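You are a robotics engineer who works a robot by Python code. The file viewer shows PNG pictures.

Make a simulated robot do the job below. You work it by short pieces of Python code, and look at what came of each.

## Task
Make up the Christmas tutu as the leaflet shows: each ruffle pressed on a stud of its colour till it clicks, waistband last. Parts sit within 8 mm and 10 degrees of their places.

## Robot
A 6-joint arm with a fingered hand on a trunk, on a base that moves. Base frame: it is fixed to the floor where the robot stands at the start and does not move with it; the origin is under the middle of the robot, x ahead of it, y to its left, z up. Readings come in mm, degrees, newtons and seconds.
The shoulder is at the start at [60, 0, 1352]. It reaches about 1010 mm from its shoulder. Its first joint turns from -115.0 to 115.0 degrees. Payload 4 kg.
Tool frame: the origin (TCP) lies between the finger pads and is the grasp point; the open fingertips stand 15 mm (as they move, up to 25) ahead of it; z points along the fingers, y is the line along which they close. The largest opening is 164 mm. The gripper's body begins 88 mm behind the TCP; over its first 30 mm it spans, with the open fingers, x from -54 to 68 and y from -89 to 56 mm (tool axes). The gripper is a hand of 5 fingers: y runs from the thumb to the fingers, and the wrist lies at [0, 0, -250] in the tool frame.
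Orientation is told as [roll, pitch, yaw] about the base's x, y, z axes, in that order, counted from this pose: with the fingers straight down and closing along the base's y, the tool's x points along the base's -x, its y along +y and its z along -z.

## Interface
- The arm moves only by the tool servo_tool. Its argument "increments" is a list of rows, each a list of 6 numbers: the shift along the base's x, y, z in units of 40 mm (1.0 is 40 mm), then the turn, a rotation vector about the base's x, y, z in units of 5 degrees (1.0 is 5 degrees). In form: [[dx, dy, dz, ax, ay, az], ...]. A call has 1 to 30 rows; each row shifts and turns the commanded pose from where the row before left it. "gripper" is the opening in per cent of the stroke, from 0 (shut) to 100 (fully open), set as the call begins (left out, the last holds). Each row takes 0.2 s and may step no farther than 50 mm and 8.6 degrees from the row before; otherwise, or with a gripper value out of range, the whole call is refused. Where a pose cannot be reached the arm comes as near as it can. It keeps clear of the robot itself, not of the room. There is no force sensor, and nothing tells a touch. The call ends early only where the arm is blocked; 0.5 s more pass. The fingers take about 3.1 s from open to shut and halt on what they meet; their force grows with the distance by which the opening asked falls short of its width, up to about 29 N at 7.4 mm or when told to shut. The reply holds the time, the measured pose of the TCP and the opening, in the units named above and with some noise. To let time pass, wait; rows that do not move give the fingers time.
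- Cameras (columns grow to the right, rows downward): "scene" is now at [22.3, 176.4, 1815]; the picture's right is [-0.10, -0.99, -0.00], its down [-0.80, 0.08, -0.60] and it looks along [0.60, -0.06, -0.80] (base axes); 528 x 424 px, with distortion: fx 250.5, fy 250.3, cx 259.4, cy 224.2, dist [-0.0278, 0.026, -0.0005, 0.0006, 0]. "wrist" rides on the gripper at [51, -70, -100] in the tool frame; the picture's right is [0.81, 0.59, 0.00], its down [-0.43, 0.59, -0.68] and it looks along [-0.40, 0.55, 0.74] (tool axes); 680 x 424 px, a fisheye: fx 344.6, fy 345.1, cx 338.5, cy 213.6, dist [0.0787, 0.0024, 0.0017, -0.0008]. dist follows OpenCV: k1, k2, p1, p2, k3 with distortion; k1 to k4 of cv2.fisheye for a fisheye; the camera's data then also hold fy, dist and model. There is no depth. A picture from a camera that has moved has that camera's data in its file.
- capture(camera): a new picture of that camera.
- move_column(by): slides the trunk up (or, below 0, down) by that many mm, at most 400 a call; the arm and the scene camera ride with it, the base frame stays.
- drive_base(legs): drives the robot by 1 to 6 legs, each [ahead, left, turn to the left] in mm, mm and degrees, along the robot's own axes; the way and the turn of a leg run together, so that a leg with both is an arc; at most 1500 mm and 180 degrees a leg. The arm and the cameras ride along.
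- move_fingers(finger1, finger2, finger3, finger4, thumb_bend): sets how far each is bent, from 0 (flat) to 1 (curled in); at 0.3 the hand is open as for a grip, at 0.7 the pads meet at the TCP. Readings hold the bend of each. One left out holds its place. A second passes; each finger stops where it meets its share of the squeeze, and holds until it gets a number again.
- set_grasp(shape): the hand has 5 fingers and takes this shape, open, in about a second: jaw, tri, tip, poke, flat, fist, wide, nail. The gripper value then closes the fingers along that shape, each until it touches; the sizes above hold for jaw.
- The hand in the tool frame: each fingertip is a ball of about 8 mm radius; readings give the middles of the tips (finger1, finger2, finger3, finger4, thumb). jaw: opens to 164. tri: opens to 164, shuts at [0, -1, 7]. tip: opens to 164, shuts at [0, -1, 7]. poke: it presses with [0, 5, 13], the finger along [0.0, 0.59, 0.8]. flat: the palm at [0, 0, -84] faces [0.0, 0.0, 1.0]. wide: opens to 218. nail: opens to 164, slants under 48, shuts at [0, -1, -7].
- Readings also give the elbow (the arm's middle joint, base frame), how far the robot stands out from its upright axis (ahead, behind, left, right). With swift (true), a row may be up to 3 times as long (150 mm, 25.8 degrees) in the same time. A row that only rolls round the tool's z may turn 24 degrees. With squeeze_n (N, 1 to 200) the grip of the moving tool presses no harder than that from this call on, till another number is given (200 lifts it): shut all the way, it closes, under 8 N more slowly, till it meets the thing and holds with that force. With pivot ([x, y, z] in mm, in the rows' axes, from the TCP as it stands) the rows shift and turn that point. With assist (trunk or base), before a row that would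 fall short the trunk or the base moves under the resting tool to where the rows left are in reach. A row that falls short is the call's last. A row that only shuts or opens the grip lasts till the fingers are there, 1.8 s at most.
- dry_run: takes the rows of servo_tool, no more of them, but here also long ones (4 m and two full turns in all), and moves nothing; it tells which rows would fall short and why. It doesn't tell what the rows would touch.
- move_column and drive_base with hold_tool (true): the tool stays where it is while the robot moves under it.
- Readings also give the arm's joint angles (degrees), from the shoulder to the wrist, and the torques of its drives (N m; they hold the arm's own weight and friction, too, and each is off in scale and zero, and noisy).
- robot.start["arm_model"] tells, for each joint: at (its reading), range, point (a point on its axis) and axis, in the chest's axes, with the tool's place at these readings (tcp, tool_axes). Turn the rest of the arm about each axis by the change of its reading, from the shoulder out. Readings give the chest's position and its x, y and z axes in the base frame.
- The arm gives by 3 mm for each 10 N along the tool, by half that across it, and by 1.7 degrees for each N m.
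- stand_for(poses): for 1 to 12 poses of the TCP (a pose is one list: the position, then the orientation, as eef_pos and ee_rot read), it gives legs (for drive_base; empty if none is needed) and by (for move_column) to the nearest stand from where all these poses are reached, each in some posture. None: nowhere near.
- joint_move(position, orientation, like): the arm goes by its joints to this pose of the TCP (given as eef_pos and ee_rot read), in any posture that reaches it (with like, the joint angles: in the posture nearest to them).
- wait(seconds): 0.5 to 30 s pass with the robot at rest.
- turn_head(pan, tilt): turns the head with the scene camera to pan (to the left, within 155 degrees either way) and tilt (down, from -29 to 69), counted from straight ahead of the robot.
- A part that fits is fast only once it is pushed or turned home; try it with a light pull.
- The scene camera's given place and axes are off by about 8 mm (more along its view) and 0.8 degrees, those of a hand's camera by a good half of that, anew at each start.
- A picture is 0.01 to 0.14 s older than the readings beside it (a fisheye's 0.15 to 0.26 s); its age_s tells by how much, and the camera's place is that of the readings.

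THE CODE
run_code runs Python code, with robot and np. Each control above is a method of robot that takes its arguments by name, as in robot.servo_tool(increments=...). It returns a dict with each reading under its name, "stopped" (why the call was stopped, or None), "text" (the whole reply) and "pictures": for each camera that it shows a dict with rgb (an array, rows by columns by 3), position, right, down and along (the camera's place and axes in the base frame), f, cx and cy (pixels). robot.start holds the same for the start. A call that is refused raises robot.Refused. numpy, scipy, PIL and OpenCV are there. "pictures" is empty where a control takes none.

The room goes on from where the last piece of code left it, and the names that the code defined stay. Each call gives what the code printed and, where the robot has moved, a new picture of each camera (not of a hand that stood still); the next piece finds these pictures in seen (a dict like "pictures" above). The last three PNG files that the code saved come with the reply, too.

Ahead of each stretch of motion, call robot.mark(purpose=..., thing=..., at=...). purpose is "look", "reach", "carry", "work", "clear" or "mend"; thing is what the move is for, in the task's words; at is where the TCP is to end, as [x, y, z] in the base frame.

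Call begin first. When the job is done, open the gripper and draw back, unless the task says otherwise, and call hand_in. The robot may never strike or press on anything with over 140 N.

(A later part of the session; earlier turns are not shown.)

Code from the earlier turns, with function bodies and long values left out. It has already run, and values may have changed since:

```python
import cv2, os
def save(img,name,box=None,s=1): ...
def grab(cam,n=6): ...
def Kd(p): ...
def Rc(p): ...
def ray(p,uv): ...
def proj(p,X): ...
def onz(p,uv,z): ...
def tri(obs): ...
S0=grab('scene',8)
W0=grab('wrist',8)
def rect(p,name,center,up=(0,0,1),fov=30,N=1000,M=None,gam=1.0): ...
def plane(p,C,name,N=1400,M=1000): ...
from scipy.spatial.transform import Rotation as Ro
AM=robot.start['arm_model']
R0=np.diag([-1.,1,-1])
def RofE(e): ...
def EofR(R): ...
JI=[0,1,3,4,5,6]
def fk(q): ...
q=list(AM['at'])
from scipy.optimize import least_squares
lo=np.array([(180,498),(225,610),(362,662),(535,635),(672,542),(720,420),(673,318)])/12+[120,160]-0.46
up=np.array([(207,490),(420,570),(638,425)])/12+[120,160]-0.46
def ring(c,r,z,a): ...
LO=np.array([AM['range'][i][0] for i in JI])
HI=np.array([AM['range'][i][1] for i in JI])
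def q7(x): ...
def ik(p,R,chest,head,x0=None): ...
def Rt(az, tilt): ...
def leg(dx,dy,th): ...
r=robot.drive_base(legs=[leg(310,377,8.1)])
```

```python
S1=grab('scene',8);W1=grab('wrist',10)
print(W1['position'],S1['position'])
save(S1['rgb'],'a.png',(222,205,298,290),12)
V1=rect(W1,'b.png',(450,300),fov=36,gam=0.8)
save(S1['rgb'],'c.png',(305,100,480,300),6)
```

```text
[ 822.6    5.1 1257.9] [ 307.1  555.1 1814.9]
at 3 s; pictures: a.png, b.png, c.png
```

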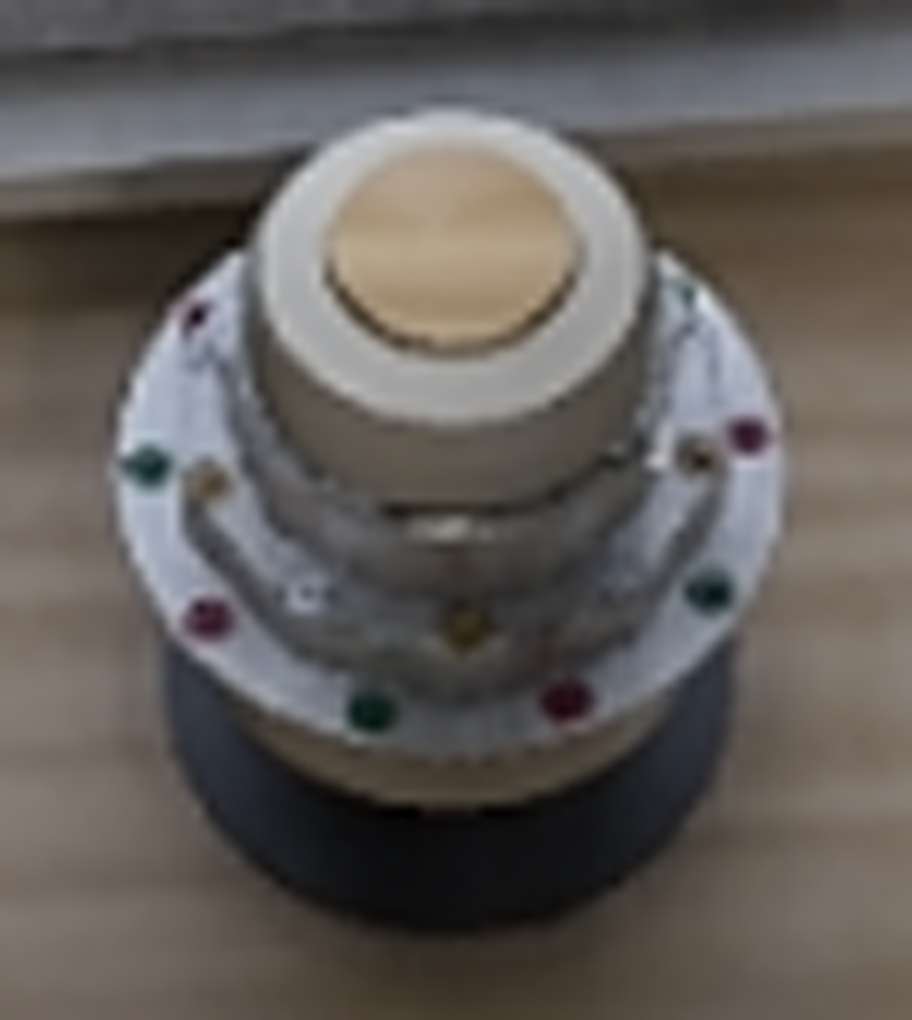

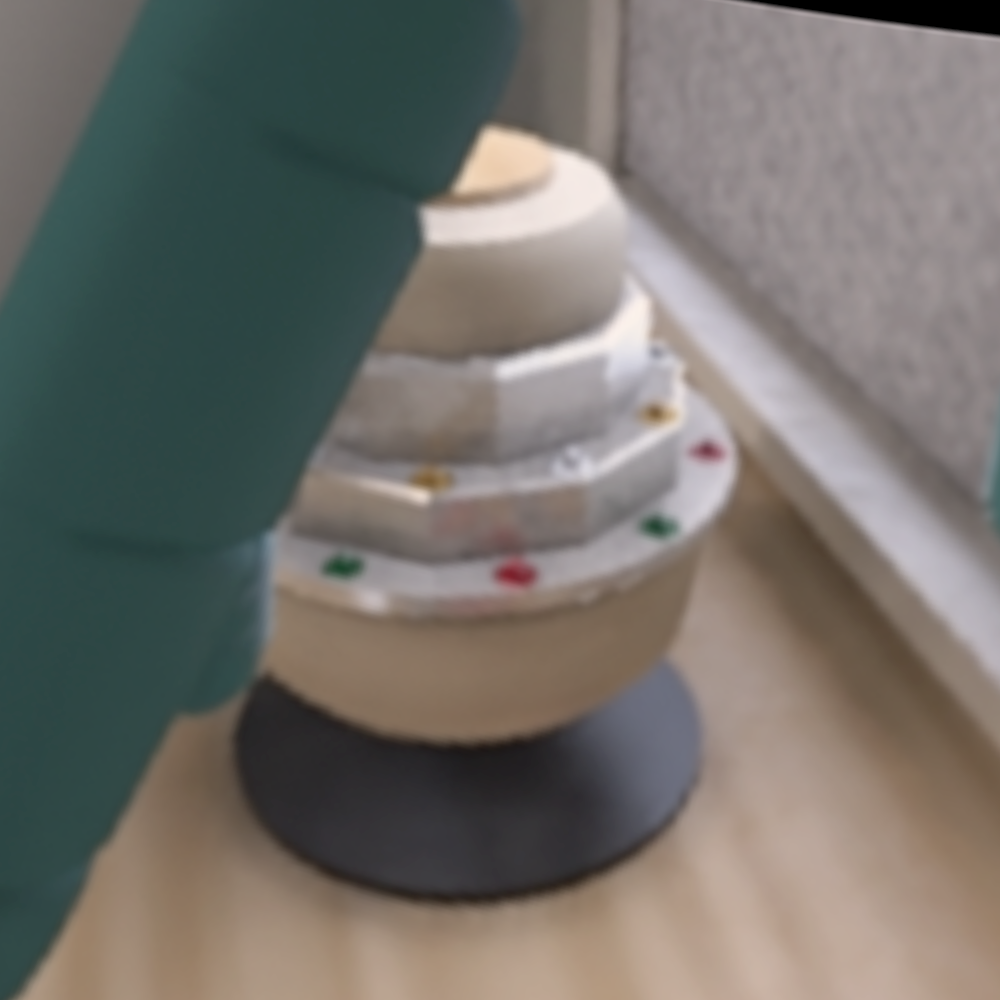

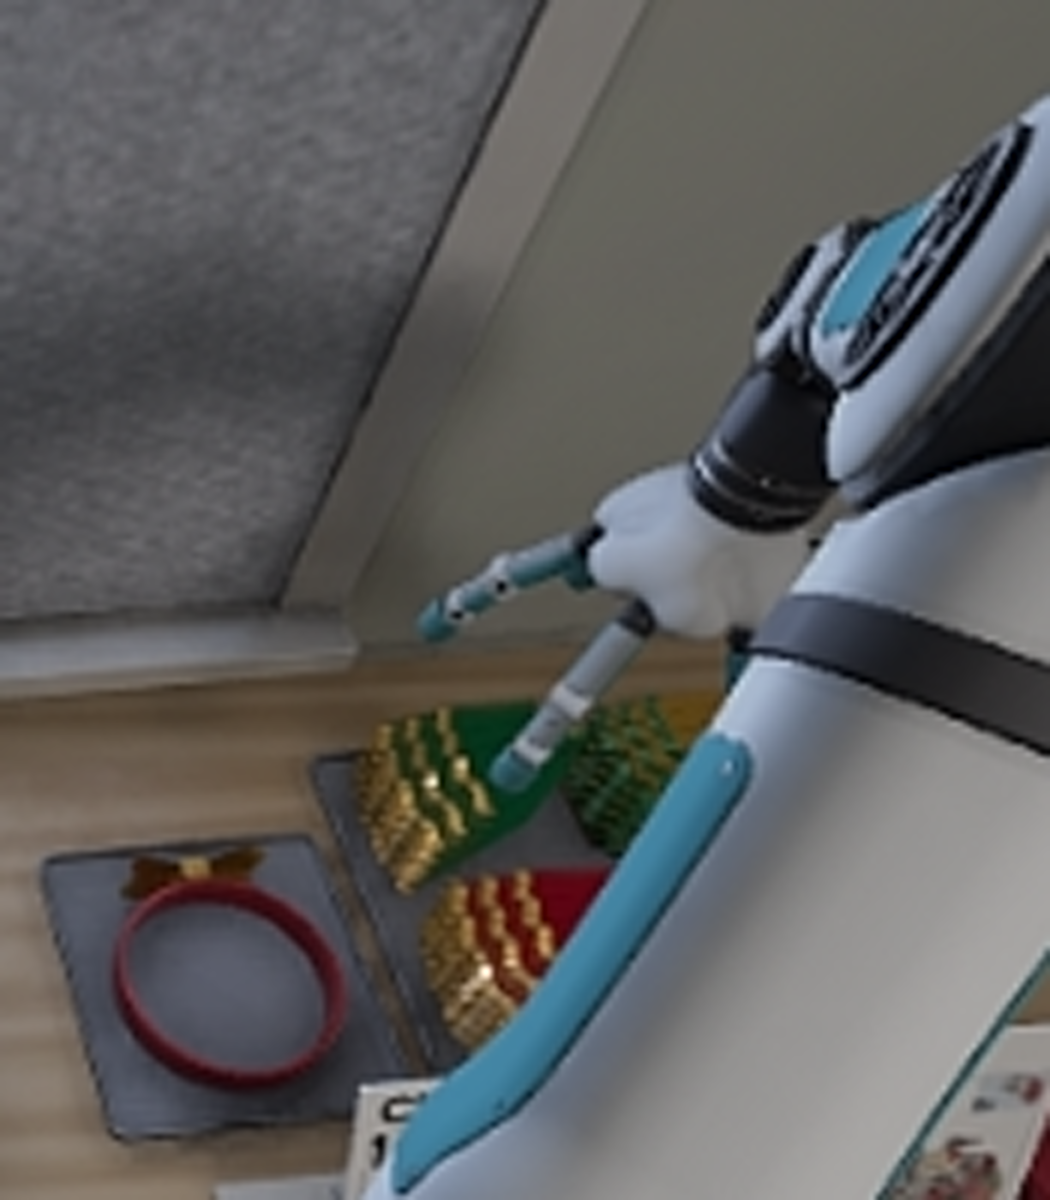

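```python
def v2p(V,p,uv): return proj(p,V['position']+100*ray(V,uv))
c0=lambda pts,o,s:(np.array(pts,float)+.5)/s-.5+o
# index k: lower azimuth a0+36k (k even green), upper azimuth a0+18+36k (k even gold)
obsL=[(S0,range(7),lo),(S1,[-1,0,1,2,3,4,5,6],c0([(192,315),(148,466),(210,618),(372,712),(566,701),(709,592),(748,435),(685,292)],[222,205],12)),
      (W1,[4,5,6,7],v2p(V1,W1,[(343,567),(517,574),(659,526),(707,452)]))]
obsU=[(S0,[0,2,4],up),(S1,[0,2,4],c0([(208,483),(464,627),(697,455)],[222,205],12)),(W1,[4,5,6],v2p(V1,W1,[(431,481),(570,463),(657,414)]))]
def adj(p,d):
    q=dict(p);R=Rc(p);q['position']=p['position']+R@d[:3];R=R@Ro.from_rotvec(np.radians(d[3:6])).as_matrix()
    q['right'],q['down'],q['along']=R.T;return q
def f(x):
    e=[]
    for ob,r_,z_,a_ in((obsL,x[2],x[3],x[4]),(obsU,x[5],x[6],x[4]+18)):
        for p,k,uv in ob:
            q=adj(p,x[7:13] if p['model']=='radial' else x[13:19])
            e.append((proj(q,ring(x[:2],r_,z_,a_+36*np.array(list(k))))-uv).ravel()/0.3)
    e.append(x[7:10]/6);e.append(x[10:13]/.6);e.append(x[13:16]/3);e.append(x[16:19]/.35)
    return np.concatenate(e)
s=least_squares(f,np.r_[866,576,103,953,96,84,982,np.zeros(12)]);print(s.x,np.std(s.fun))
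X=s.x;S1a=adj(S1,X[7:13]);W1a=adj(W1,X[13:19]);V1a=dict(V1)
def onaxis(p,uv,c,r):
    v=ray(p,uv)[0];o=p['position'][:2]-c;a=v[:2]@v[:2];b=2*o@v[:2];cc=o@o-r*r;t=(-b-np.sqrt(b*b-4*a*cc))/2/a
    return p['position']+t*v
for z in (1060,1070,1080):
    print(z,np.round(onz(S1a,c0([(450,112),(450,424),(256,268),(645,268)],[222,205],12),z)[:,:2]-X[:2],1).tolist())
for nm,uv,r in [('top edge',(470,243),66),('collar top',(497,372),77),('collar bottom',(497,458),77),('tier2 top',(430,497),95),('tier2 bottom',(430,562),95),('rim top',(480,598),114),('rim bot',(480,618),114),('foot',(470,900),110)]:
    print(nm,onaxis(W1a,v2p(V1,W1,[uv])[0],X[:2],r))
im=V1['rgb'].copy()
def drawc(im,V,p,pa,P,col=(255,0,0),closed=True):
    uv=proj(pa,P);uv=proj(V,V['position']+100*ray(p,uv));cv2.polylines(im,[np.round(uv*8).astype(np.int32)],closed,col,1,cv2.LINE_AA,3)
for r_,z_,a in [(64,1072,np.arange(0,360,6)),(114,X[3]-2,np.arange(0,360,6)),(95,X[6]-2,X[4]+18+36*np.arange(10)),(95,X[3]-2,X[4]+18+36*np.arange(10)),(77,1020,X[4]+36*np.arange(10)),(77,X[6]-2,X[4]+36*np.arange(10))]:
    drawc(im,V1,W1,W1a,ring(X[:2],r_,z_,a))
save(im,'a.png')
```

```text
[865.36 577.46 104.38 944.08  96.84  85.71 974.53   6.64  -4.38  -4.24  -0.28  -0.25  -0.8    1.09  -0.63   1.47   0.08   0.36  -0.11] 0.7769558710131794
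1060 [[56.1, 3.3], [-64.4, -3.5], [-10.1, 60.3], [-2.9, -61.1]]
1070 [[48.0, 2.9], [-70.9, -3.9], [-17.3, 59.1], [-10.1, -60.7]]
1080 [[40.0, 2.5], [-77.4, -4.2], [-24.5, 57.9], [-17.4, -60.3]]
top edge [ 865.65  511.46 1058.76]
collar top [ 873.79  500.92 1013.5 ]
collar bottom [873.62 500.9  978.21]
tier2 top [847.47 484.16 973.05]
tier2 bottom [846.73 484.3  945.02]
rim top [863.27 463.48 941.78]
rim bot [863.18 463.48 932.98]
foot [857.95 467.71 787.99]
at 3 s; pictures: a.png
```

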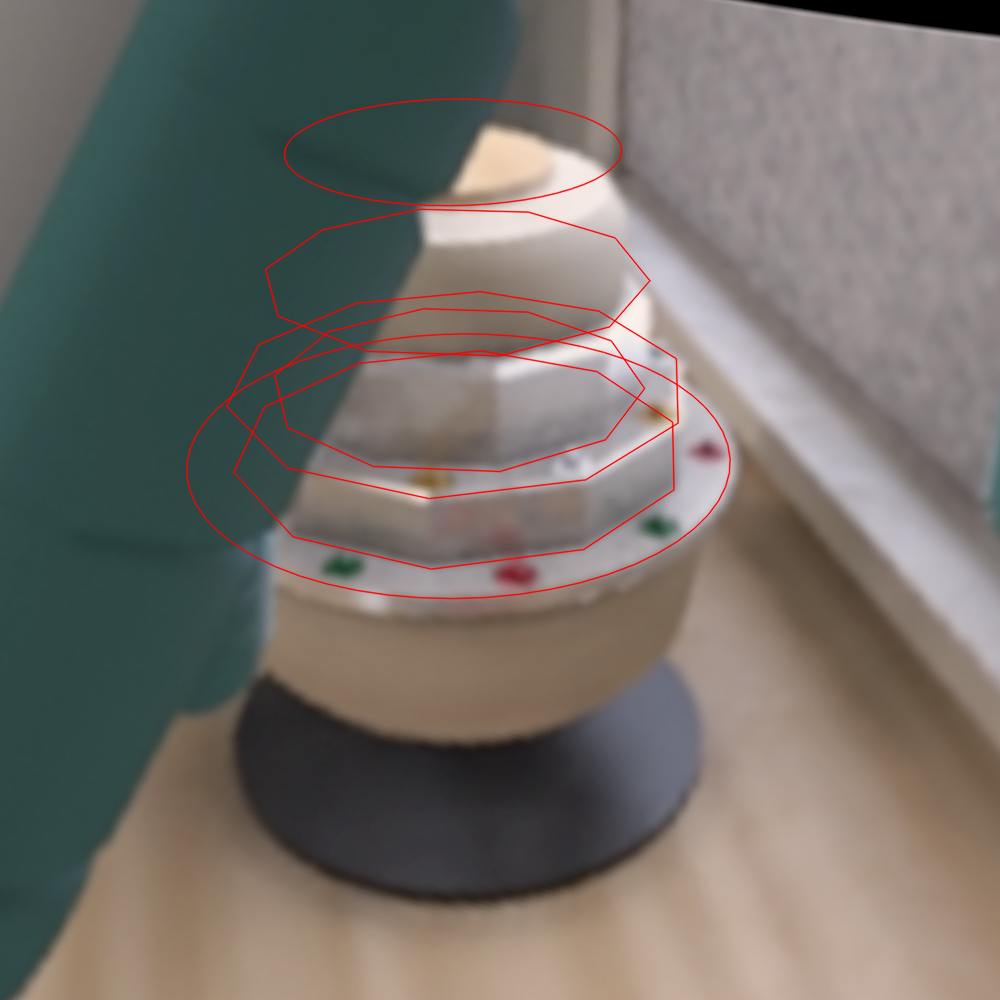

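```python
FX=X.copy()
robot.mark(purpose='reach',thing='red ruffle',at=[862,82,1160])
r=robot.move_fingers(finger1=1.0,finger2=0.55,finger3=0.55,finger4=1.0,thumb_bend=0.55)
print(r['text']); last=r
S2=grab('scene',6);W2=grab('wrist',6)
save(S2['rgb'],'a.png',(360,150,460,250),10)
save((255*(W2['rgb']/255.)**0.7).astype(np.uint8),'b.png',None,2)
```

```text
time: 5.2
eef_pos: [860.7, 81.1, 1160.2]
ee_rot: [0.1, 0.0, 8.2]
opening: 23.0
shape: fingers
bend: [0.74, 0.55, 0.55, 0.74, 0.55]
fingertips: [[6.4, -0.8, -1.8], [22.7, 31.9, 7.6], [-23.7, 32.8, 7.2], [-6.3, -0.9, -2.3], [0.2, -38.0, 5.8]]
joint angles: [39.9, 34.1, 0.0, 92.8, 0.0, 53.2, -129.9]
joint torques: [-0.73, -20.17, -0.32, -8.75, 0.24, -0.22, 0.11]
elbow: [566.0, 265.7, 1622.5]
trunk travel left (down, up): [-880.0, 110.0]
robot x, y, heading: [310.6, 375.7, 8.3]
stands out: [565.0, 333.0, 312.0, 467.0]
chest position: [311.4, 376.8, 1352.0]
chest axes: [[0.9898, 0.1425, -0.0013], [-0.1425, 0.9898, 0.0005], [0.0013, -0.0003, 1.0]]
head pan, tilt: [-5.8, 53.1]
at 5 s; pictures: scene, wrist, a.png, b.png
```

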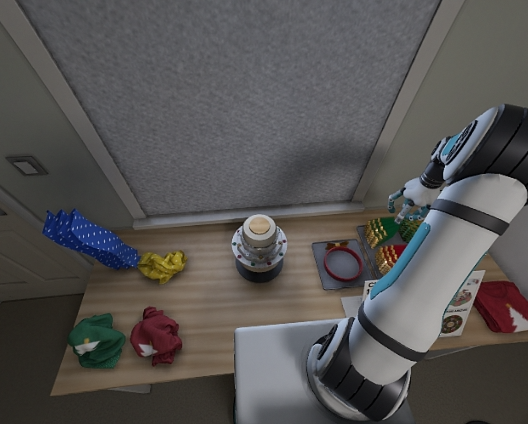

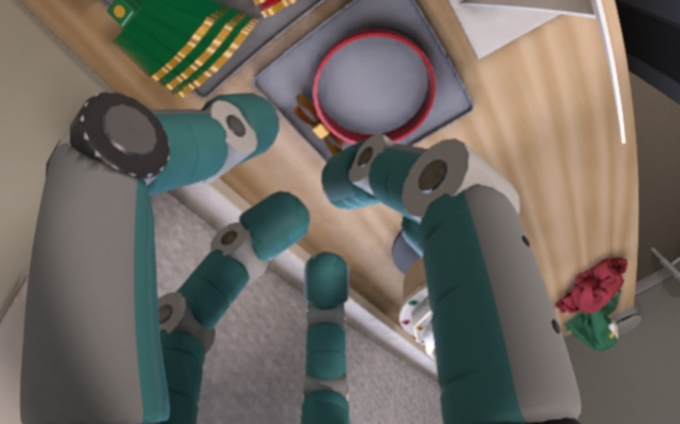

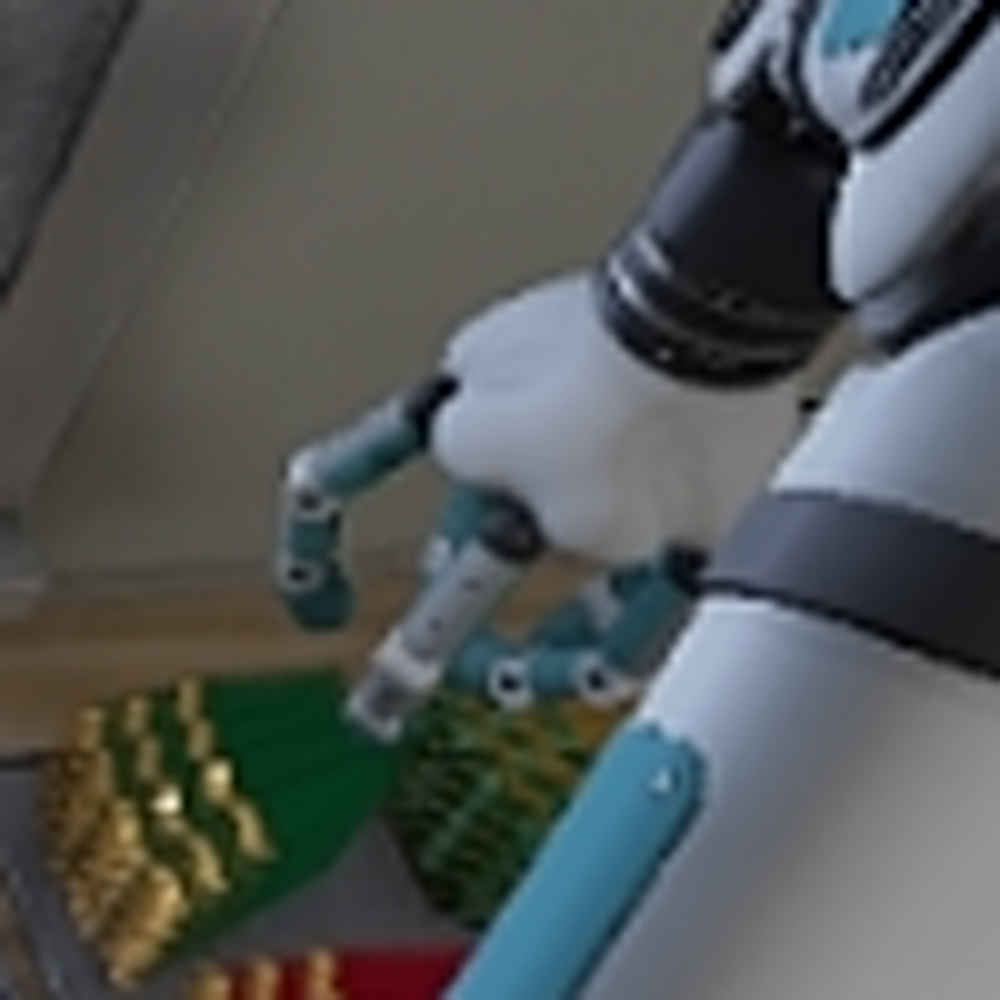

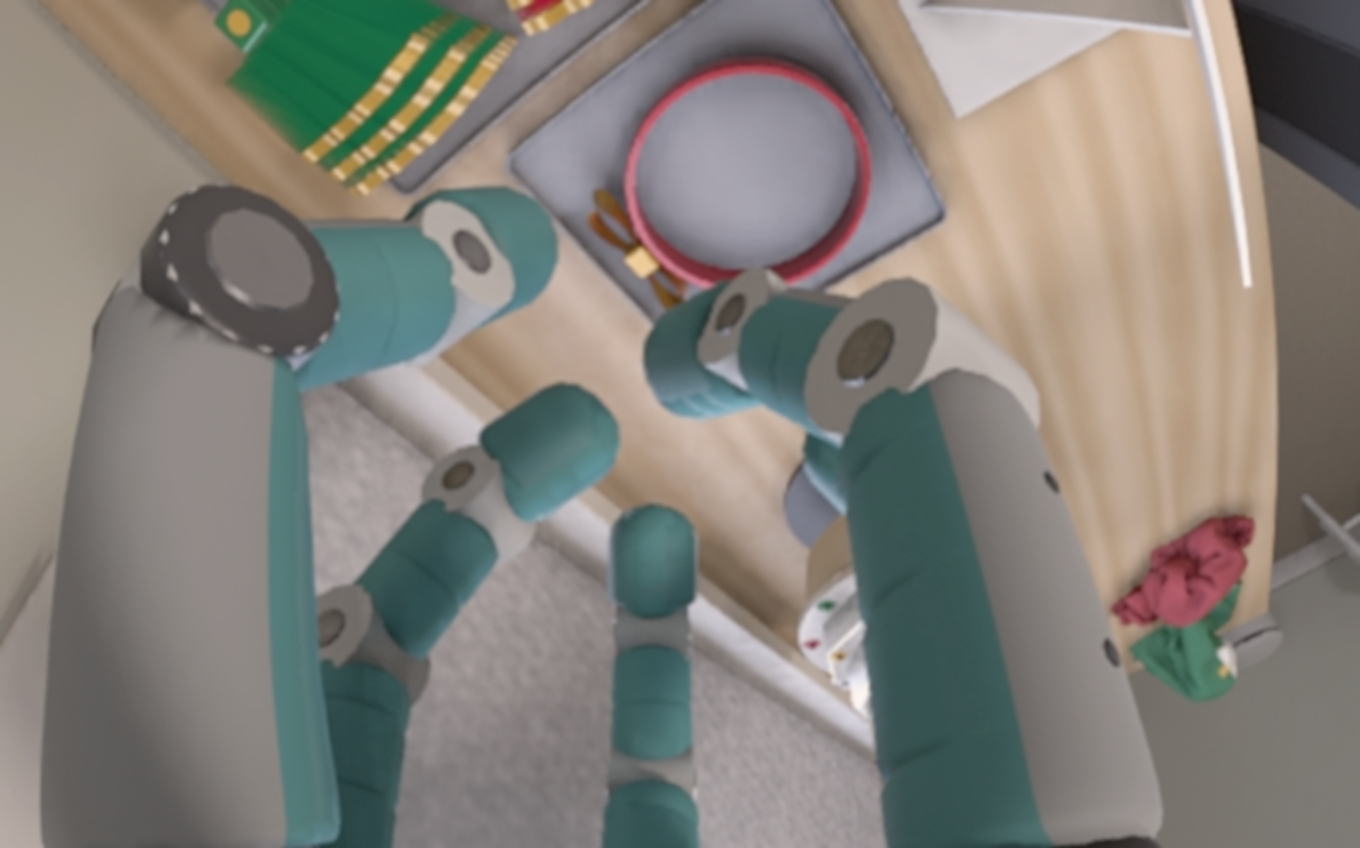

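```python
CT=dict(W2); CT['position']=np.array([51.,-70,-100]); 
Rtool=RofE([0.1,0,8.2]); 
print('cam in tool',Rtool.T@(W2['position']-[861.5,81.4,1160]), (Rtool.T@Rc(W2)).T)
RCT=Rtool.T@Rc(W2); CT['right'],CT['down'],CT['along']=RCT.T
def onplane(p,uv,n,d):
    v=ray(p,uv);t=(d-p['position']@n)/(v@n);return p['position']+v*t[:,None]
FA={'f1':-18,'f2':54,'f3':126,'f4':198,'th':270}
for sh in (0,5):
  C2=dict(CT);C2['position']=CT['position']+sh*RCT[:,0]
  for nm,pts,off in [('f4',[(229,238),(166,314)],8),('th',[(236,125),(129,128)],9),('f1',[(365,157),(433,174)],8),('th',[(118,12),(79,114)],9),('f1',[(522,11),(557,109)],8)]:
    a=np.radians(FA[nm]);u=np.array([np.cos(a),np.sin(a),0]);n=np.array([-u[1],u[0],0]);n*=np.sign(n@CT['position'])
    Pp=onplane(C2,pts,n,off);print(sh,nm,np.c_[Pp@u,Pp[:,2]].round(1).tolist())
r=robot.wait(seconds=0.5);print(r['bend'],r['fingertips'],r['eef_pos'])
```

```text
cam in tool [ 50.31 -70.58 -99.22] [[ 0.81  0.59 -0.  ]
 [-0.43  0.6  -0.68]
 [-0.4   0.55  0.74]]
0 f4 [[40.2, -13.7], [58.6, -44.2]]
0 th [[53.7, -27.3], [71.0, -53.0]]
0 f1 [[26.0, -6.7], [47.0, -39.2]]
0 th [[90.4, -28.7], [78.2, -58.2]]
0 f1 [[87.4, -15.1], [74.6, -50.3]]
5 f4 [[34.0, -15.5], [52.1, -45.4]]
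5 th [[49.2, -20.3], [68.2, -48.5]]
5 f1 [[33.1, -15.5], [52.1, -45.0]]
5 th [[89.4, -21.9], [76.1, -54.2]]
5 f1 [[88.7, -23.1], [77.2, -55.0]]
[0.75, 0.55, 0.55, 0.75, 0.55] [[5.1, 0.7, -4.3], [22.7, 31.9, 7.6], [-23.7, 32.8, 7.2], [-6.1, 0.8, -4.0], [0.2, -38.0, 5.8]] [860.8, 81.0, 1160.1]
at 6 s; pictures: scene, wrist
```

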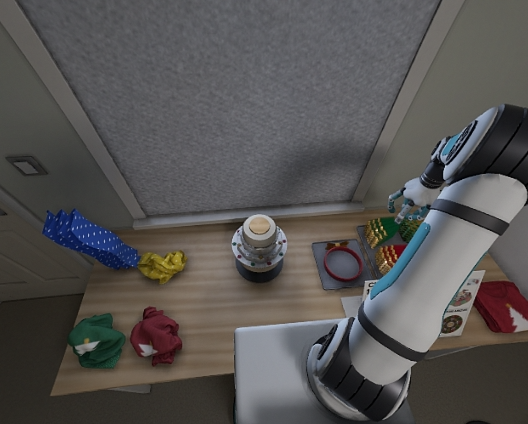

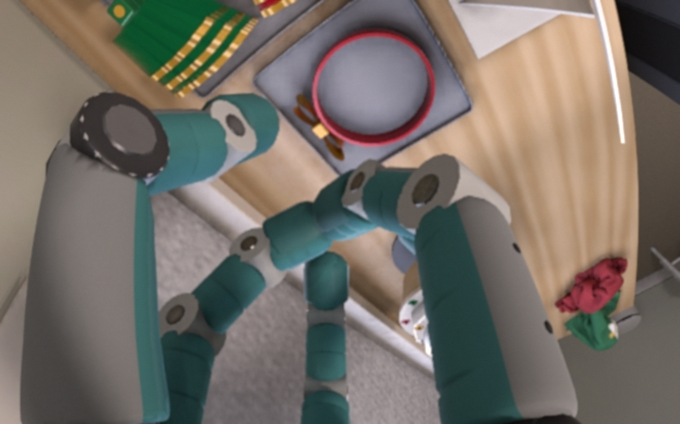

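```python
r=robot.move_fingers(finger1=0.2,finger2=0.55,finger3=1.0,finger4=0.55,thumb_bend=0.2)
print(r['time'],r['bend'],r['fingertips'])
r=robot.wait(seconds=0.6);print(r['bend'],r['fingertips'],r['eef_pos'])
S2=grab('scene',6);W2=grab('wrist',6)
save(S2['rgb'],'a.png',(360,150,460,250),10)
save((255*(W2['rgb']/255.)**0.7).astype(np.uint8),'b.png',None,2)
```

```text
7.0 [0.46, 0.55, 0.81, 0.56, 0.35] [[54.2, -18.1, 12.2], [22.7, 31.9, 7.6], [1.9, -2.4, -15.7], [-36.3, -11.5, 5.7], [-0.2, -91.3, 4.1]]
[0.31, 0.55, 0.95, 0.55, 0.3] [[84.7, -28.3, 5.8], [22.7, 31.9, 7.6], [9.6, -14.7, -37.9], [-36.3, -11.5, 5.7], [0.0, -105.2, -0.8]] [860.8, 81.0, 1160.1]
at 8 s; pictures: scene, wrist, a.png, b.png
```

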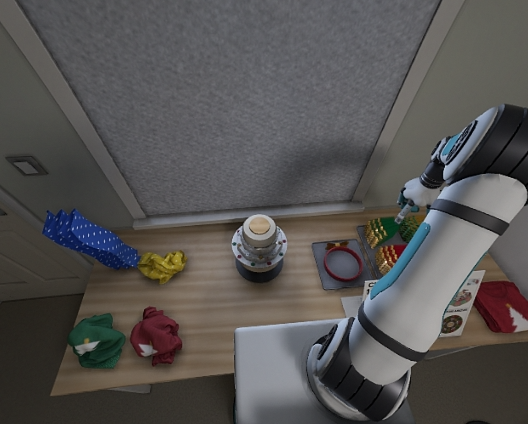

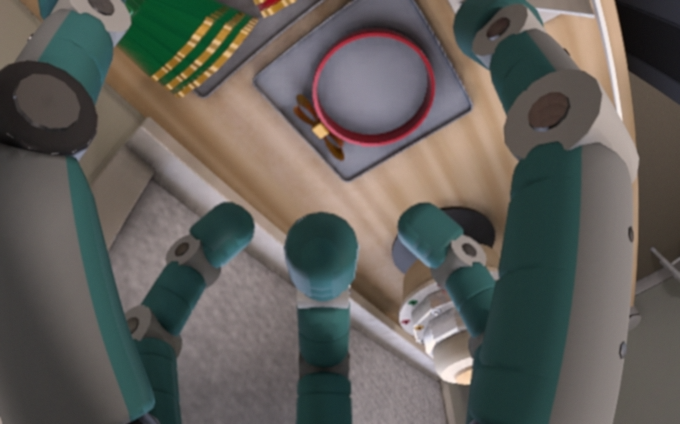

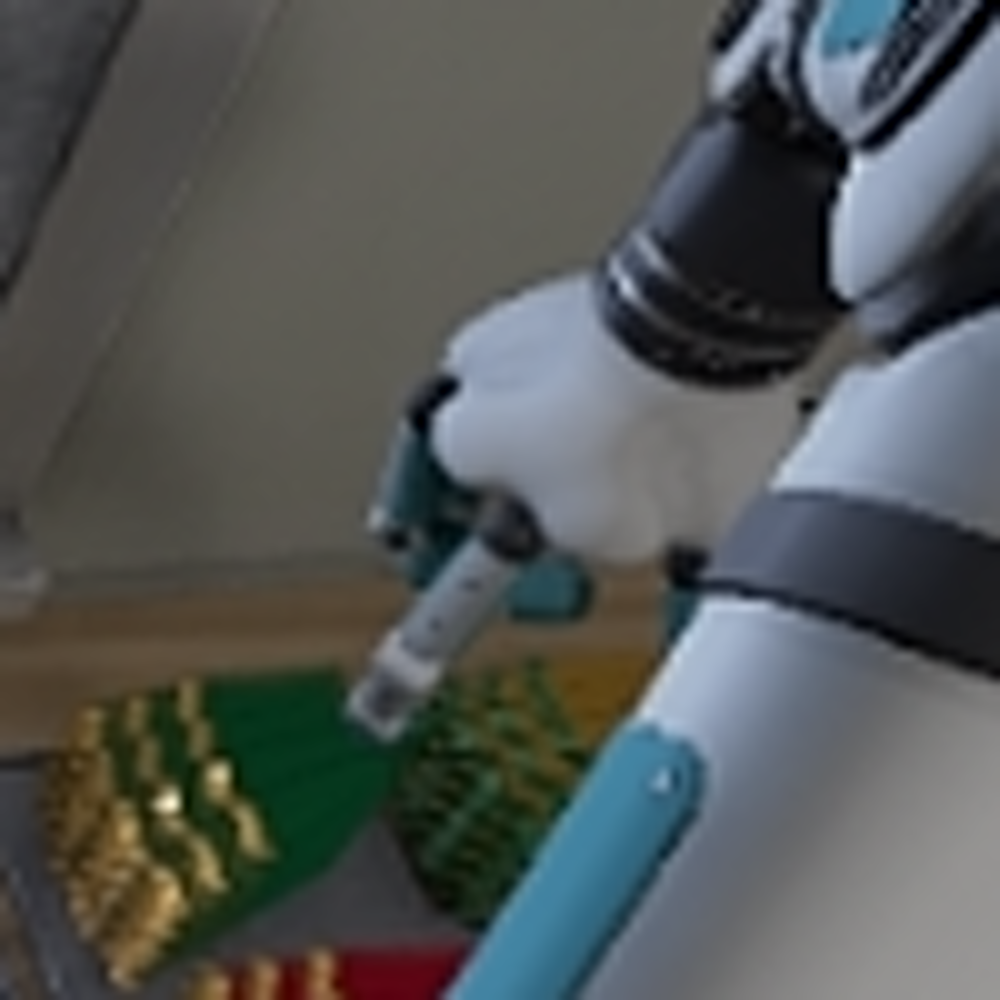

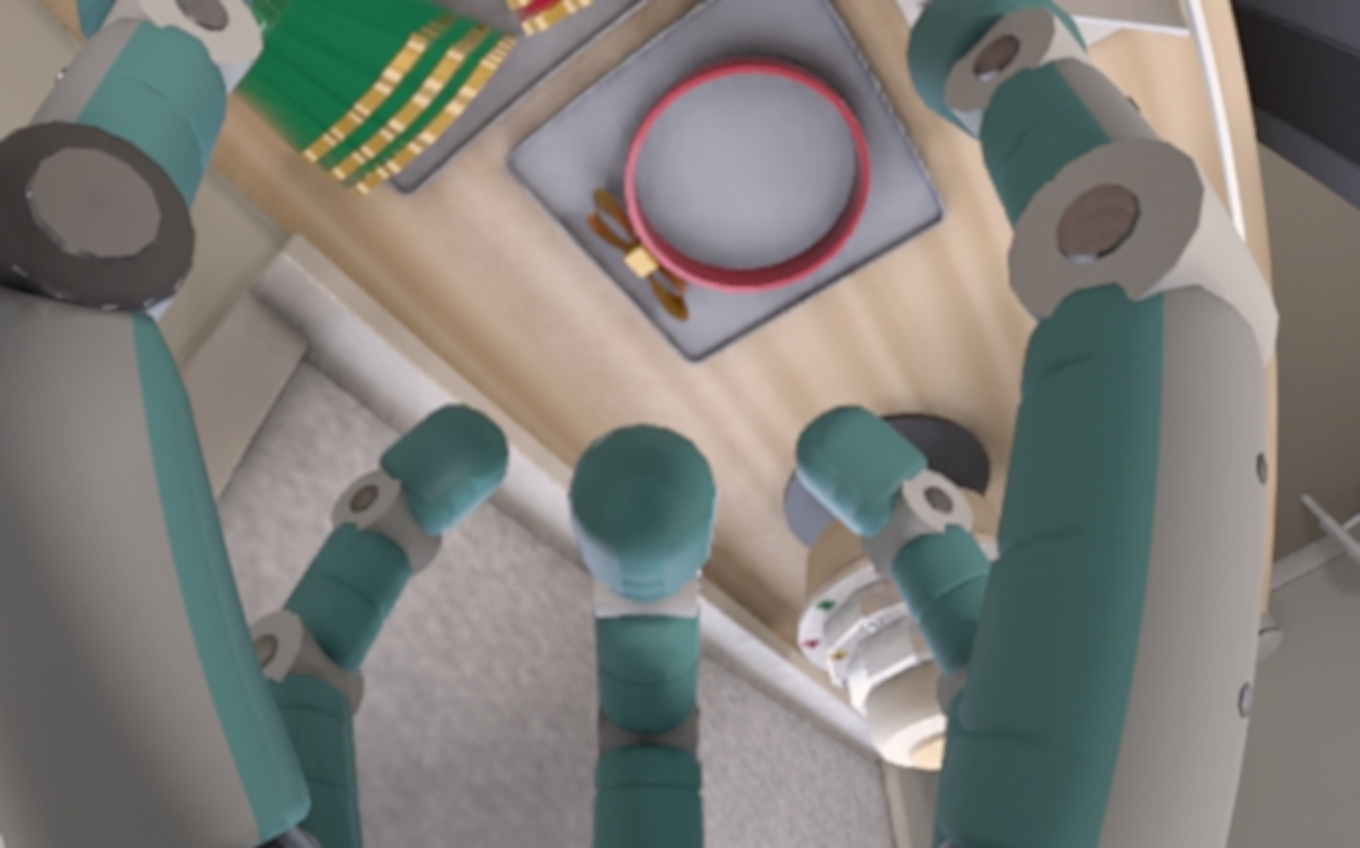

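```python
r=robot.wait(seconds=0.7);print(r['bend'],r['fingertips'],r['eef_pos'])
S2=grab('scene',6);W2=grab('wrist',6)
save(S2['rgb'],'a.png',(360,150,460,250),10)
save((255*(W2['rgb']/255.)**0.7).astype(np.uint8),'b.png',None,2)
```

```text
[0.19, 0.55, 1.0, 0.55, 0.25] [[98.0, -31.7, 0.1], [22.7, 31.9, 7.6], [12.2, -16.9, -46.0], [-36.3, -11.5, 5.7], [-0.1, -106.9, -2.2]] [860.9, 81.0, 1160.1]
at 8 s; pictures: scene, wrist, a.png, b.png
```

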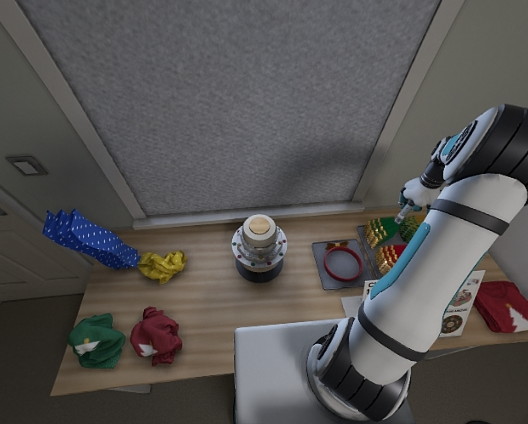

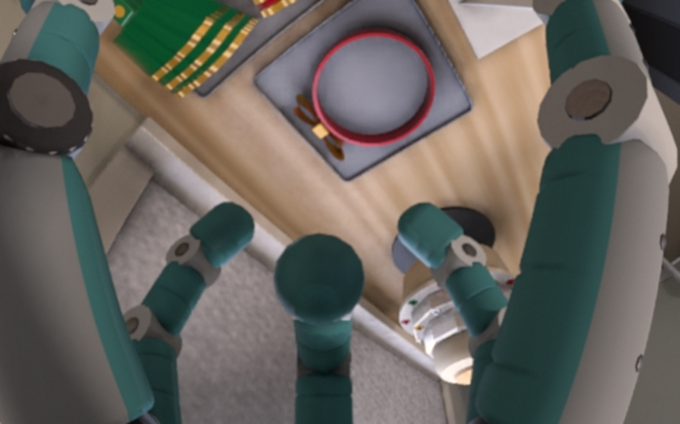

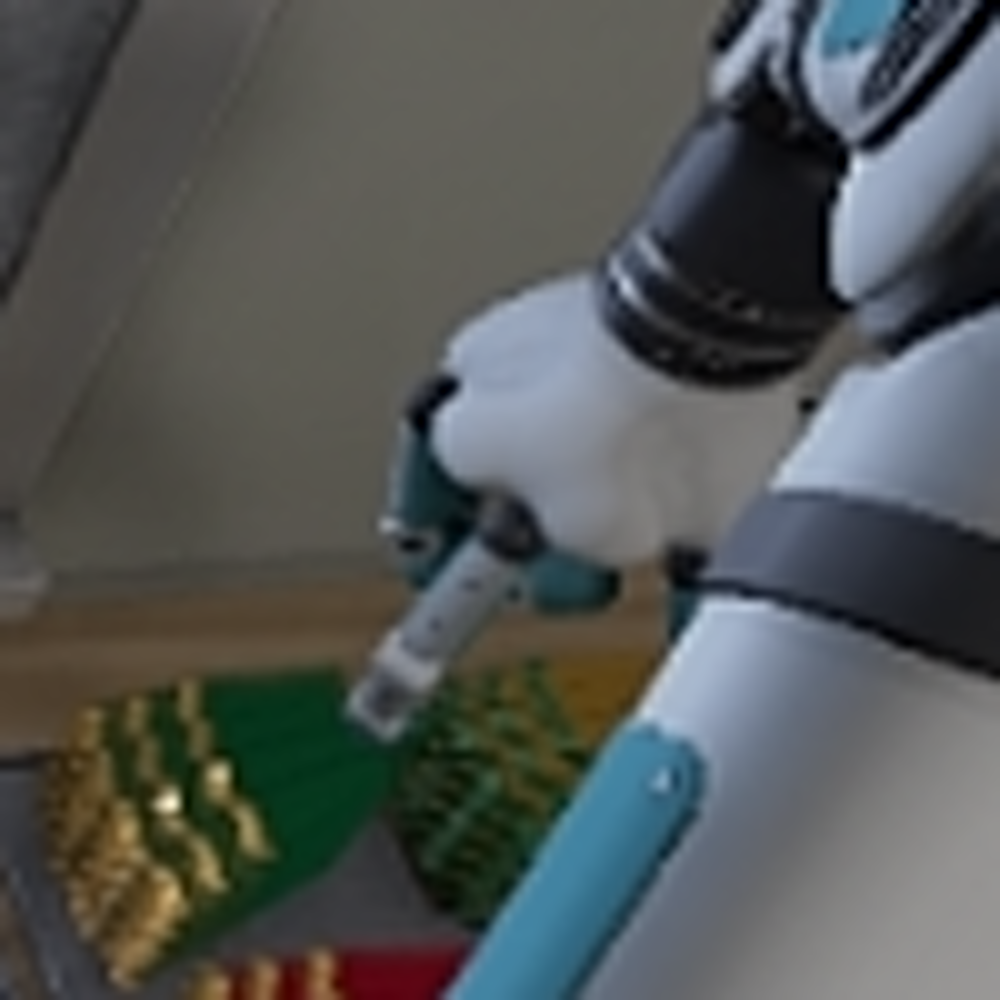

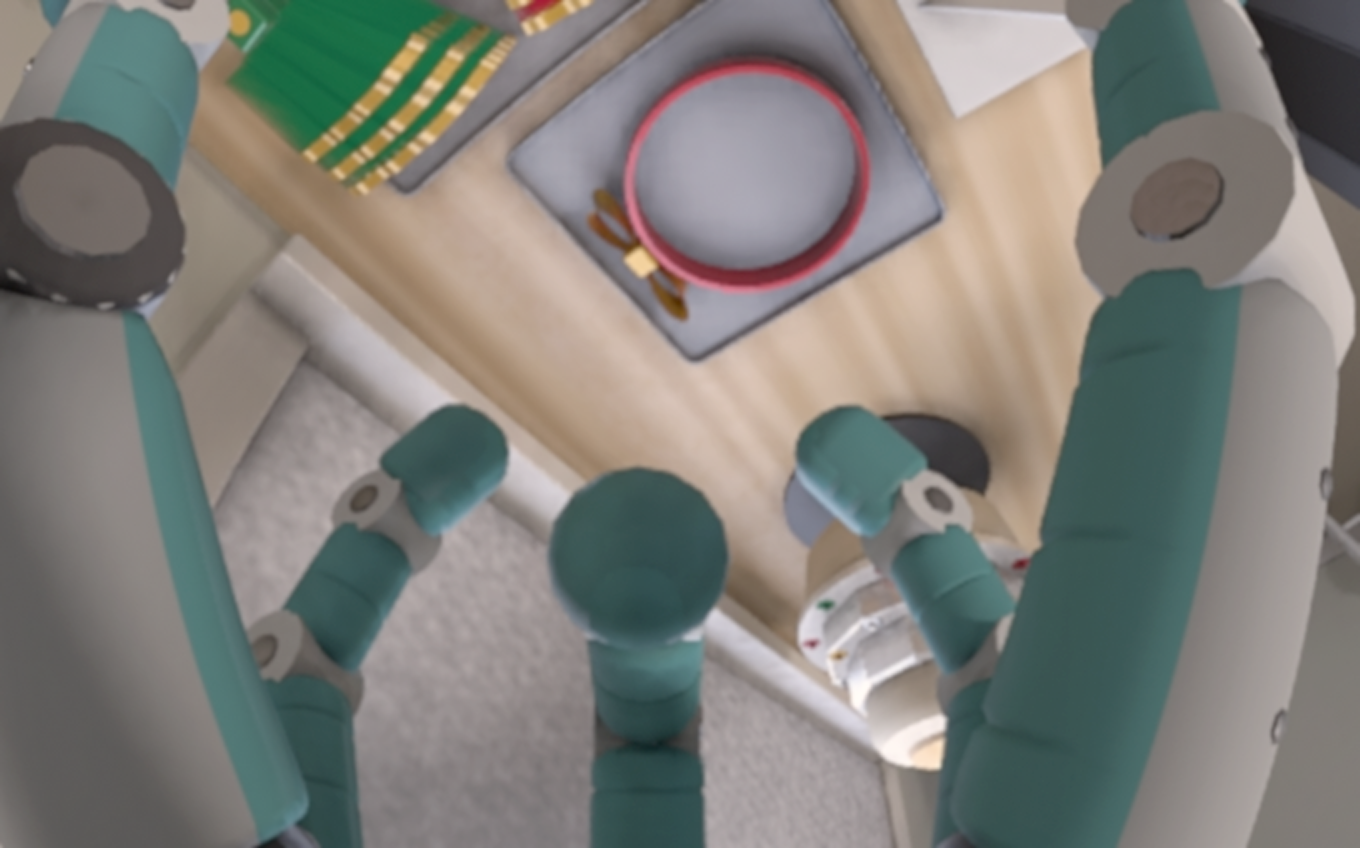

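```python
TA=np.radians(8.15);TD=np.array([np.cos(TA),np.sin(TA),0]);TL=np.array([-np.sin(TA),np.cos(TA),0])
def dl(P): P=np.atleast_2d(P); return np.c_[P@TD,P@TL,P[:,2]]
def fromdl(d,l,z): return d*TD+l*TL+np.array([0,0,z])
save((255*(W1['rgb']/255.)**0.5).astype(np.uint8),'a.png',(560,0,680,200),6)
print(dl(onz(W1a,[(637,200),(638,270),(620,30),(629,100)],775)))
print(dl(onz(S1a,[(55,393),(230,373),(440,352),(520,343)],775)))
print('robot',dl([311.4,376.8,0]),'form',dl([*FX[:2],0]))
for uv in [(625,45),(650,62),(678,84),(635,70),(678,103)]:
    v=ray(W1a,uv)[0];o=W1a['position']
    for l in (329-40,329+40):
        t=(l-o@TL)/(v@TL);print(uv,l,dl(o+t*v)[0],end=' ')
    print()
RGT=Ro.from_euler('z',54,degrees=True).as_matrix()  # tool = G @ RGT
GP=np.array([-6.5,0,7.])  # pinch point in G axes
def gpose(c,az,tilt):
    G=Rt(az,tilt); return np.array(c,float)-G@GP, G@RGT
FC=FX[:2].copy();A0=FX[4]
studs={'green':[(A0+72*k)%360 for k in range(5)],'red':[(A0+36+72*k)%360 for k in range(5)],'gold':[(A0+18+72*k)%360 for k in range(5)],'white':[(A0+54+72*k)%360 for k in range(5)]}
def ik2(p,R,chest,head):
    Rz=Ro.from_euler('z',head,degrees=True).as_matrix()
    pl=Rz.T@(np.array(p)-chest);Rl=Rz.T@R
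    w=pl-250.1*Rl[:,2]-[58.2,0.7,0.4]; q1=-np.degrees(np.arctan2(w[1],w[0])); h=np.hypot(w[0],w[1]);D=np.hypot(h,w[2])
    L1,L2=354.9,406.0
    if D>L1+L2: return None
    el=np.degrees(np.arctan2(w[2],h));al=np.degrees(np.arccos((L1**2+D**2-L2**2)/(2*L1*D)));be=np.degrees(np.arccos((L2**2+D**2-L1**2)/(2*L2*D)))
    up_=el+al;fo=el-be
    q2=34.29+(49.49-up_);q4=92.61+((up_-fo)-(49.49+31.3))
    t,Rf=fk([q1,q2,0,q4,AM['at'][4],AM['at'][5],AM['at'][6]])
    return q1,q2,q4,up_,fo
print(ik2([504.3,-372,1159.3],RofE([0,0,0]),np.array([2.4,-.3,1353]),0))
```

```text
[[495.94 618.15 775.  ]
 [483.55 960.98 775.  ]
 [496.53 195.43 775.  ]
 [500.43 332.16 775.  ]]
[[ 488.96 1194.28  775.  ]
 [ 494.    591.91  775.  ]
 [ 495.62 -203.03  775.  ]
 [ 505.61 -519.33  775.  ]]
robot [[361.67 328.85   0.  ]] form [[938.48 448.95   0.  ]]
(625, 45) 289 [430.49 289.   682.54] (625, 45) 369 [353.6  369.   567.62] 
(650, 62) 289 [437.48 289.   762.87] (650, 62) 369 [361.99 369.   664.03] 
(678, 84) 289 [446.95 289.   843.67] (678, 84) 369 [373.35 369.   761.02] 
(635, 70) 289 [471.55 289.   762.64] (635, 70) 369 [402.89 369.   663.76] 
(678, 103) 289 [479.17 289.   879.06] (678, 103) 369 [412.03 369.   803.5 ] 
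(np.float64(40.00693246966079), np.float64(34.79179613399482), np.float64(92.25261986413608), np.float64(48.98820386600518), np.float64(-31.4444159981309))
at 8 s; pictures: a.png
```

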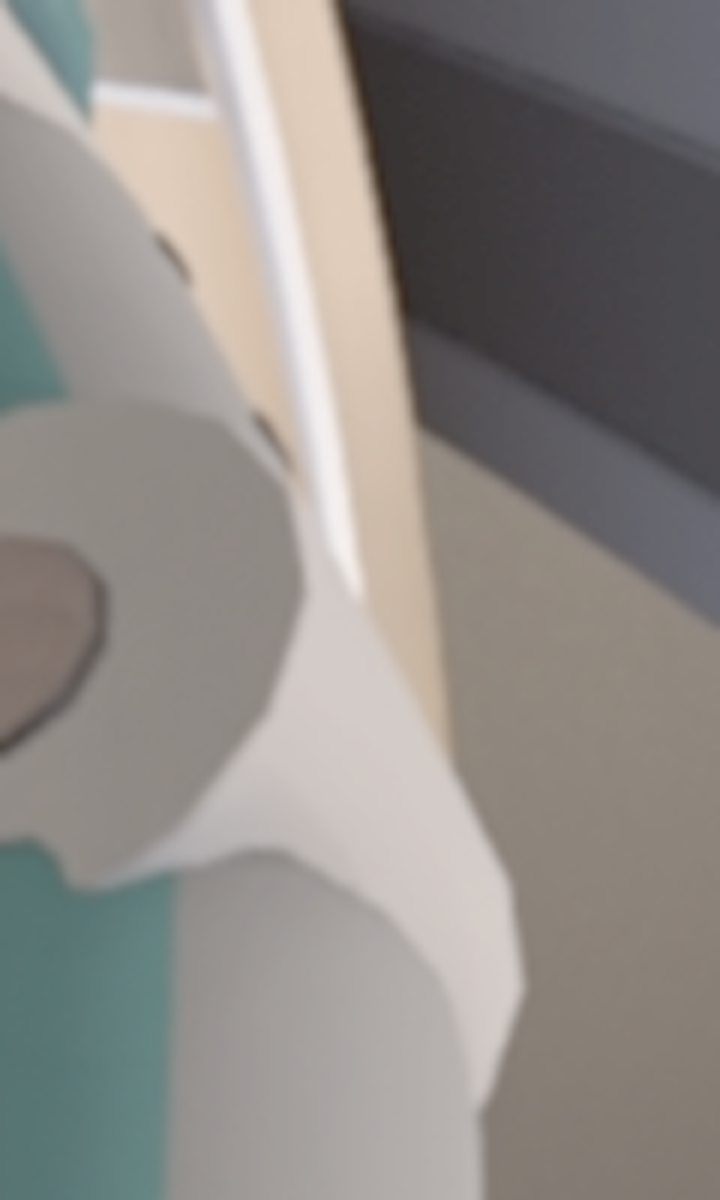

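```python
def nrm(v): v=np.array(v,float); return v/np.linalg.norm(v)
AX=[nrm(a) if np.any(a) else None for a in AM['axis']];AT=AM['at'];T0=np.array(AM['tool_axes']).T
def rot(a,d): return Ro.from_rotvec(np.array(a)*np.radians(d)).as_matrix()
Bw=np.c_[AX[4],nrm(AX[5]-AX[4]*(AX[4]@AX[5])),nrm(np.cross(AX[4],AX[5]))]
wrap=lambda a:(np.array(a)+180)%360-180
def ika(p,R,chest,head):
    o=ik2(p,R,chest,head)
    if o is None: return []
    q1,q2,q4=o[:3]
    Rl=rot([0,0,1],head).T@R
    Rf=rot(AX[0],q1-AT[0])@rot(AX[1],q2-AT[1])@rot(AX[3],q4-AT[3])
    M=Bw.T@Rf.T@Rl@T0.T@rot(AX[5],AT[5])@Bw
    a,b,c=Ro.from_matrix(M).as_euler('XYX',degrees=True)
    return [np.array([q1,q2,q4,wrap(a),b,wrap(c+AT[6])]),np.array([q1,q2,q4,wrap(a+180),-b,wrap(c+180+AT[6])])]
def margin(q): return float(np.min(np.minimum(q-LO,HI-q)))
def studpt(col,az):
    return ring(FC,104.4,949,[az])[0] if col in('red','green') else ring(FC,85.7,979,[az])[0]
piles={'red':[886,-83,910],'green':[1039,-59,910],'white':[908,-234,910],'gold':[1060,-212,910]}
np.set_printoptions(precision=0)
def table(col,d,l,hd,czs,tilt=22):
    print('==',col,d,l,hd)
    for nm,c,az in [('pile top',piles[col],98.15),('pile bot',np.array(piles[col])-[0,0,56],98.15)]+[(f'{a:.0f}',studpt(col,a),a) for a in sorted(studs[col])]:
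        s=f'{nm:9}'
        for cz in czs:
            o=ika(*gpose(c,az,tilt),fromdl(d,l,cz),hd)
            s+=f' | {cz} '+(f'{o[0]} {margin(o[0]):.0f}' if o else 'far').ljust(40)
        print(s)
for col,l in [('red',380),('green',360),('white',280),('gold',220)]:
    table(col,392,l,8.15,(1150,1280,1400))
```

```text
== red 392 380 8.15
pile top  | 1150 [ 50.  49.  78. -23.  39.  21.] 42       | 1280 [ 50.  62.  74. -29.  30.  28.] 51       | 1400 [ 50.  78.  63. -34.  26.  33.] 55      
pile bot  | 1150 [ 50.  54.  77. -25.  35.  24.] 46       | 1280 [ 50.  69.  69. -32.  28.  31.] 53       | 1400 [ 50.  87.  54. -34.  26.  34.] 52      
61        | 1150 [-21.  48.  73. -12.  79. 116.] 2        | 1280 [-21.  60.  71. -12.  68. 119.] 13       | 1400 [-21.  75.  62. -13.  63. 120.] 18      
133       | 1150 [-33.  19. 121. -33.  44.  77.] 26       | 1280 [-33.  37. 120. -46.  31.  93.] 27       | 1400 [-33.  55. 112. -62.  25. 112.] 35      
205       | 1150 [ -2.  -0. 147.  26.  13. -75.] -0       | 1280 [ -2.  27. 145. 156.  14. 153.] 2        | 1400 [ -2.  51. 136. 168.  29. 140.] -4      
277       | 1150 [  16.   27.  109.   27.   53. -159.] 13 | 1280 [  16.   42.  108.   34.   41. -168.] 4  | 1400 [  16.   59.  100.   41.   34. -178.] -6
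349       | 1150 [  0.  53.  64.   7.  84. 161.] -3       | 1280 [  0.  65.  62.   7.  74. 160.] 7        | 1400 [  0.  80.  51.   8.  70. 159.] 11      
== green 392 360 8.15
pile top  | 1150 [ 39.  68.  42. -20.  57.  24.] 24       | 1280 [ 39.  82.  34. -22.  52.  27.] 29       | 1400 far                                     
pile bot  | 1150 [ 39.  73.  40. -21.  54.  25.] 27       | 1280 [ 39.  94.  19. -21.  54.  25.] 17       | 1400 far                                     
25        | 1150 [-12.  57.  57.  -2.  88. 140.] -7       | 1280 [-12.  69.  55.  -2.  79. 140.] 2        | 1400 [-12.  85.  42.  -2.  75. 140.] 6       
97        | 1150 [-31.  36.  94. -21.  64.  98.] 17       | 1280 [-31.  50.  92. -23.  53. 103.] 28       | 1400 [-31.  65.  85. -26.  46. 107.] 35      
169       | 1150 [-28.   6. 140. -42.  24.  48.] 7        | 1280 [-28.  29. 138. -99.  16. 108.] 9        | 1400 [ -28.   52.  130. -134.   23.  146.] 17
241       | 1150 [  12.   11.  134.   39.   32. -134.] 13 | 1280 [  12.   32.  132.   72.   21. -169.] 3  | 1400 [ 12.  52. 124. 106.  21. 155.] 17      
313       | 1150 [   8.   41.   85.   17.   70. -177.] -5 | 1280 [  8.  54.  83.  19.  59. 180.] -8       | 1400 [  8.  69.  75.  20.  53. 177.] -5      
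== white 392 280 8.15
pile top  | 1150 [ 52.  56.  65. -20.  43.  14.] 38       | 1280 [ 52.  69.  61. -23.  35.  19.] 46       | 1400 [ 52.  86.  47. -25.  33.  21.] 45      
pile bot  | 1150 [ 52.  61.  64. -21.  39.  16.] 42       | 1280 [ 52.  76.  56. -25.  33.  21.] 48       | 1400 [ 52.  97.  33. -24.  35.  20.] 31      
7         | 1150 [-14.  53.  59.   6.  89. 158.] -8       | 1280 [-14.  64.  58.   6.  79. 157.] 2        | 1400 [-14.  79.  50.   6.  73. 156.] 8       
79        | 1150 [-32.  45.  74. -14.  79. 110.] 2        | 1280 [-32.  56.  74. -14.  68. 113.] 13       | 1400 [-32.  70.  67. -15.  62. 115.] 19      
151       | 1150 [-40.  16. 120. -32.  43.  65.] 27       | 1280 [-40.  33. 120. -46.  30.  82.] 27       | 1400 [-40.  51. 114. -66.  23. 104.] 33      
223       | 1150 [-10.   2. 138.  25.  21. -82.] 9        | 1280 [ -10.   24.  138.  105.    9. -163.] 9  | 1400 [-10.  46. 131. 153.  20. 147.] 11      
295       | 1150 [   1.   29.  100.   24.   60. -158.] 14 | 1280 [   1.   43.  100.   29.   48. -165.] 7  | 1400 [   1.   58.   94.   34.   40. -172.] -0
== gold 392 220 8.15
pile top  | 1150 [ 40.  71.  36. -19.  60.  22.] 21       | 1280 [ 40.  87.  25. -21.  55.  24.] 23       | 1400 far                                     
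pile bot  | 1150 [ 40.  76.  35. -20.  56.  23.] 25       | 1280 far                                      | 1400 far                                     
43        | 1150 [-28.  61.  46.  -3.  96. 137.] -15      | 1280 [-28.  71.  46.  -3.  85. 138.] -4       | 1400 [-28.  87.  33.  -3.  82. 138.] -1      
115       | 1150 [-43.  36.  88. -21.  67.  91.] 14       | 1280 [-43.  49.  88. -24.  56.  96.] 25       | 1400 [-43.  63.  82. -27.  48. 101.] 33      
187       | 1150 [-38.   8. 131. -31.  27.  29.] 16       | 1280 [-38.  27. 131. -74.  14.  74.] 16       | 1400 [ -38.   48.  125. -125.   17.  127.] 22
259       | 1150 [  -7.   14.  123.   33.   38. -125.] 24 | 1280 [  -7.   31.  123.   53.   25. -148.] 24 | 1400 [  -7.   50.  116.   80.   20. -177.] -5
331       | 1150 [ -10.   45.   74.   16.   77. -174.] -2 | 1280 [ -10.   56.   74.   18.   66. -178.] -6 | 1400 [-10.  70.  67.  19.  59. 180.] -8
at 8 s; pictures: none, as the robot has not moved
```

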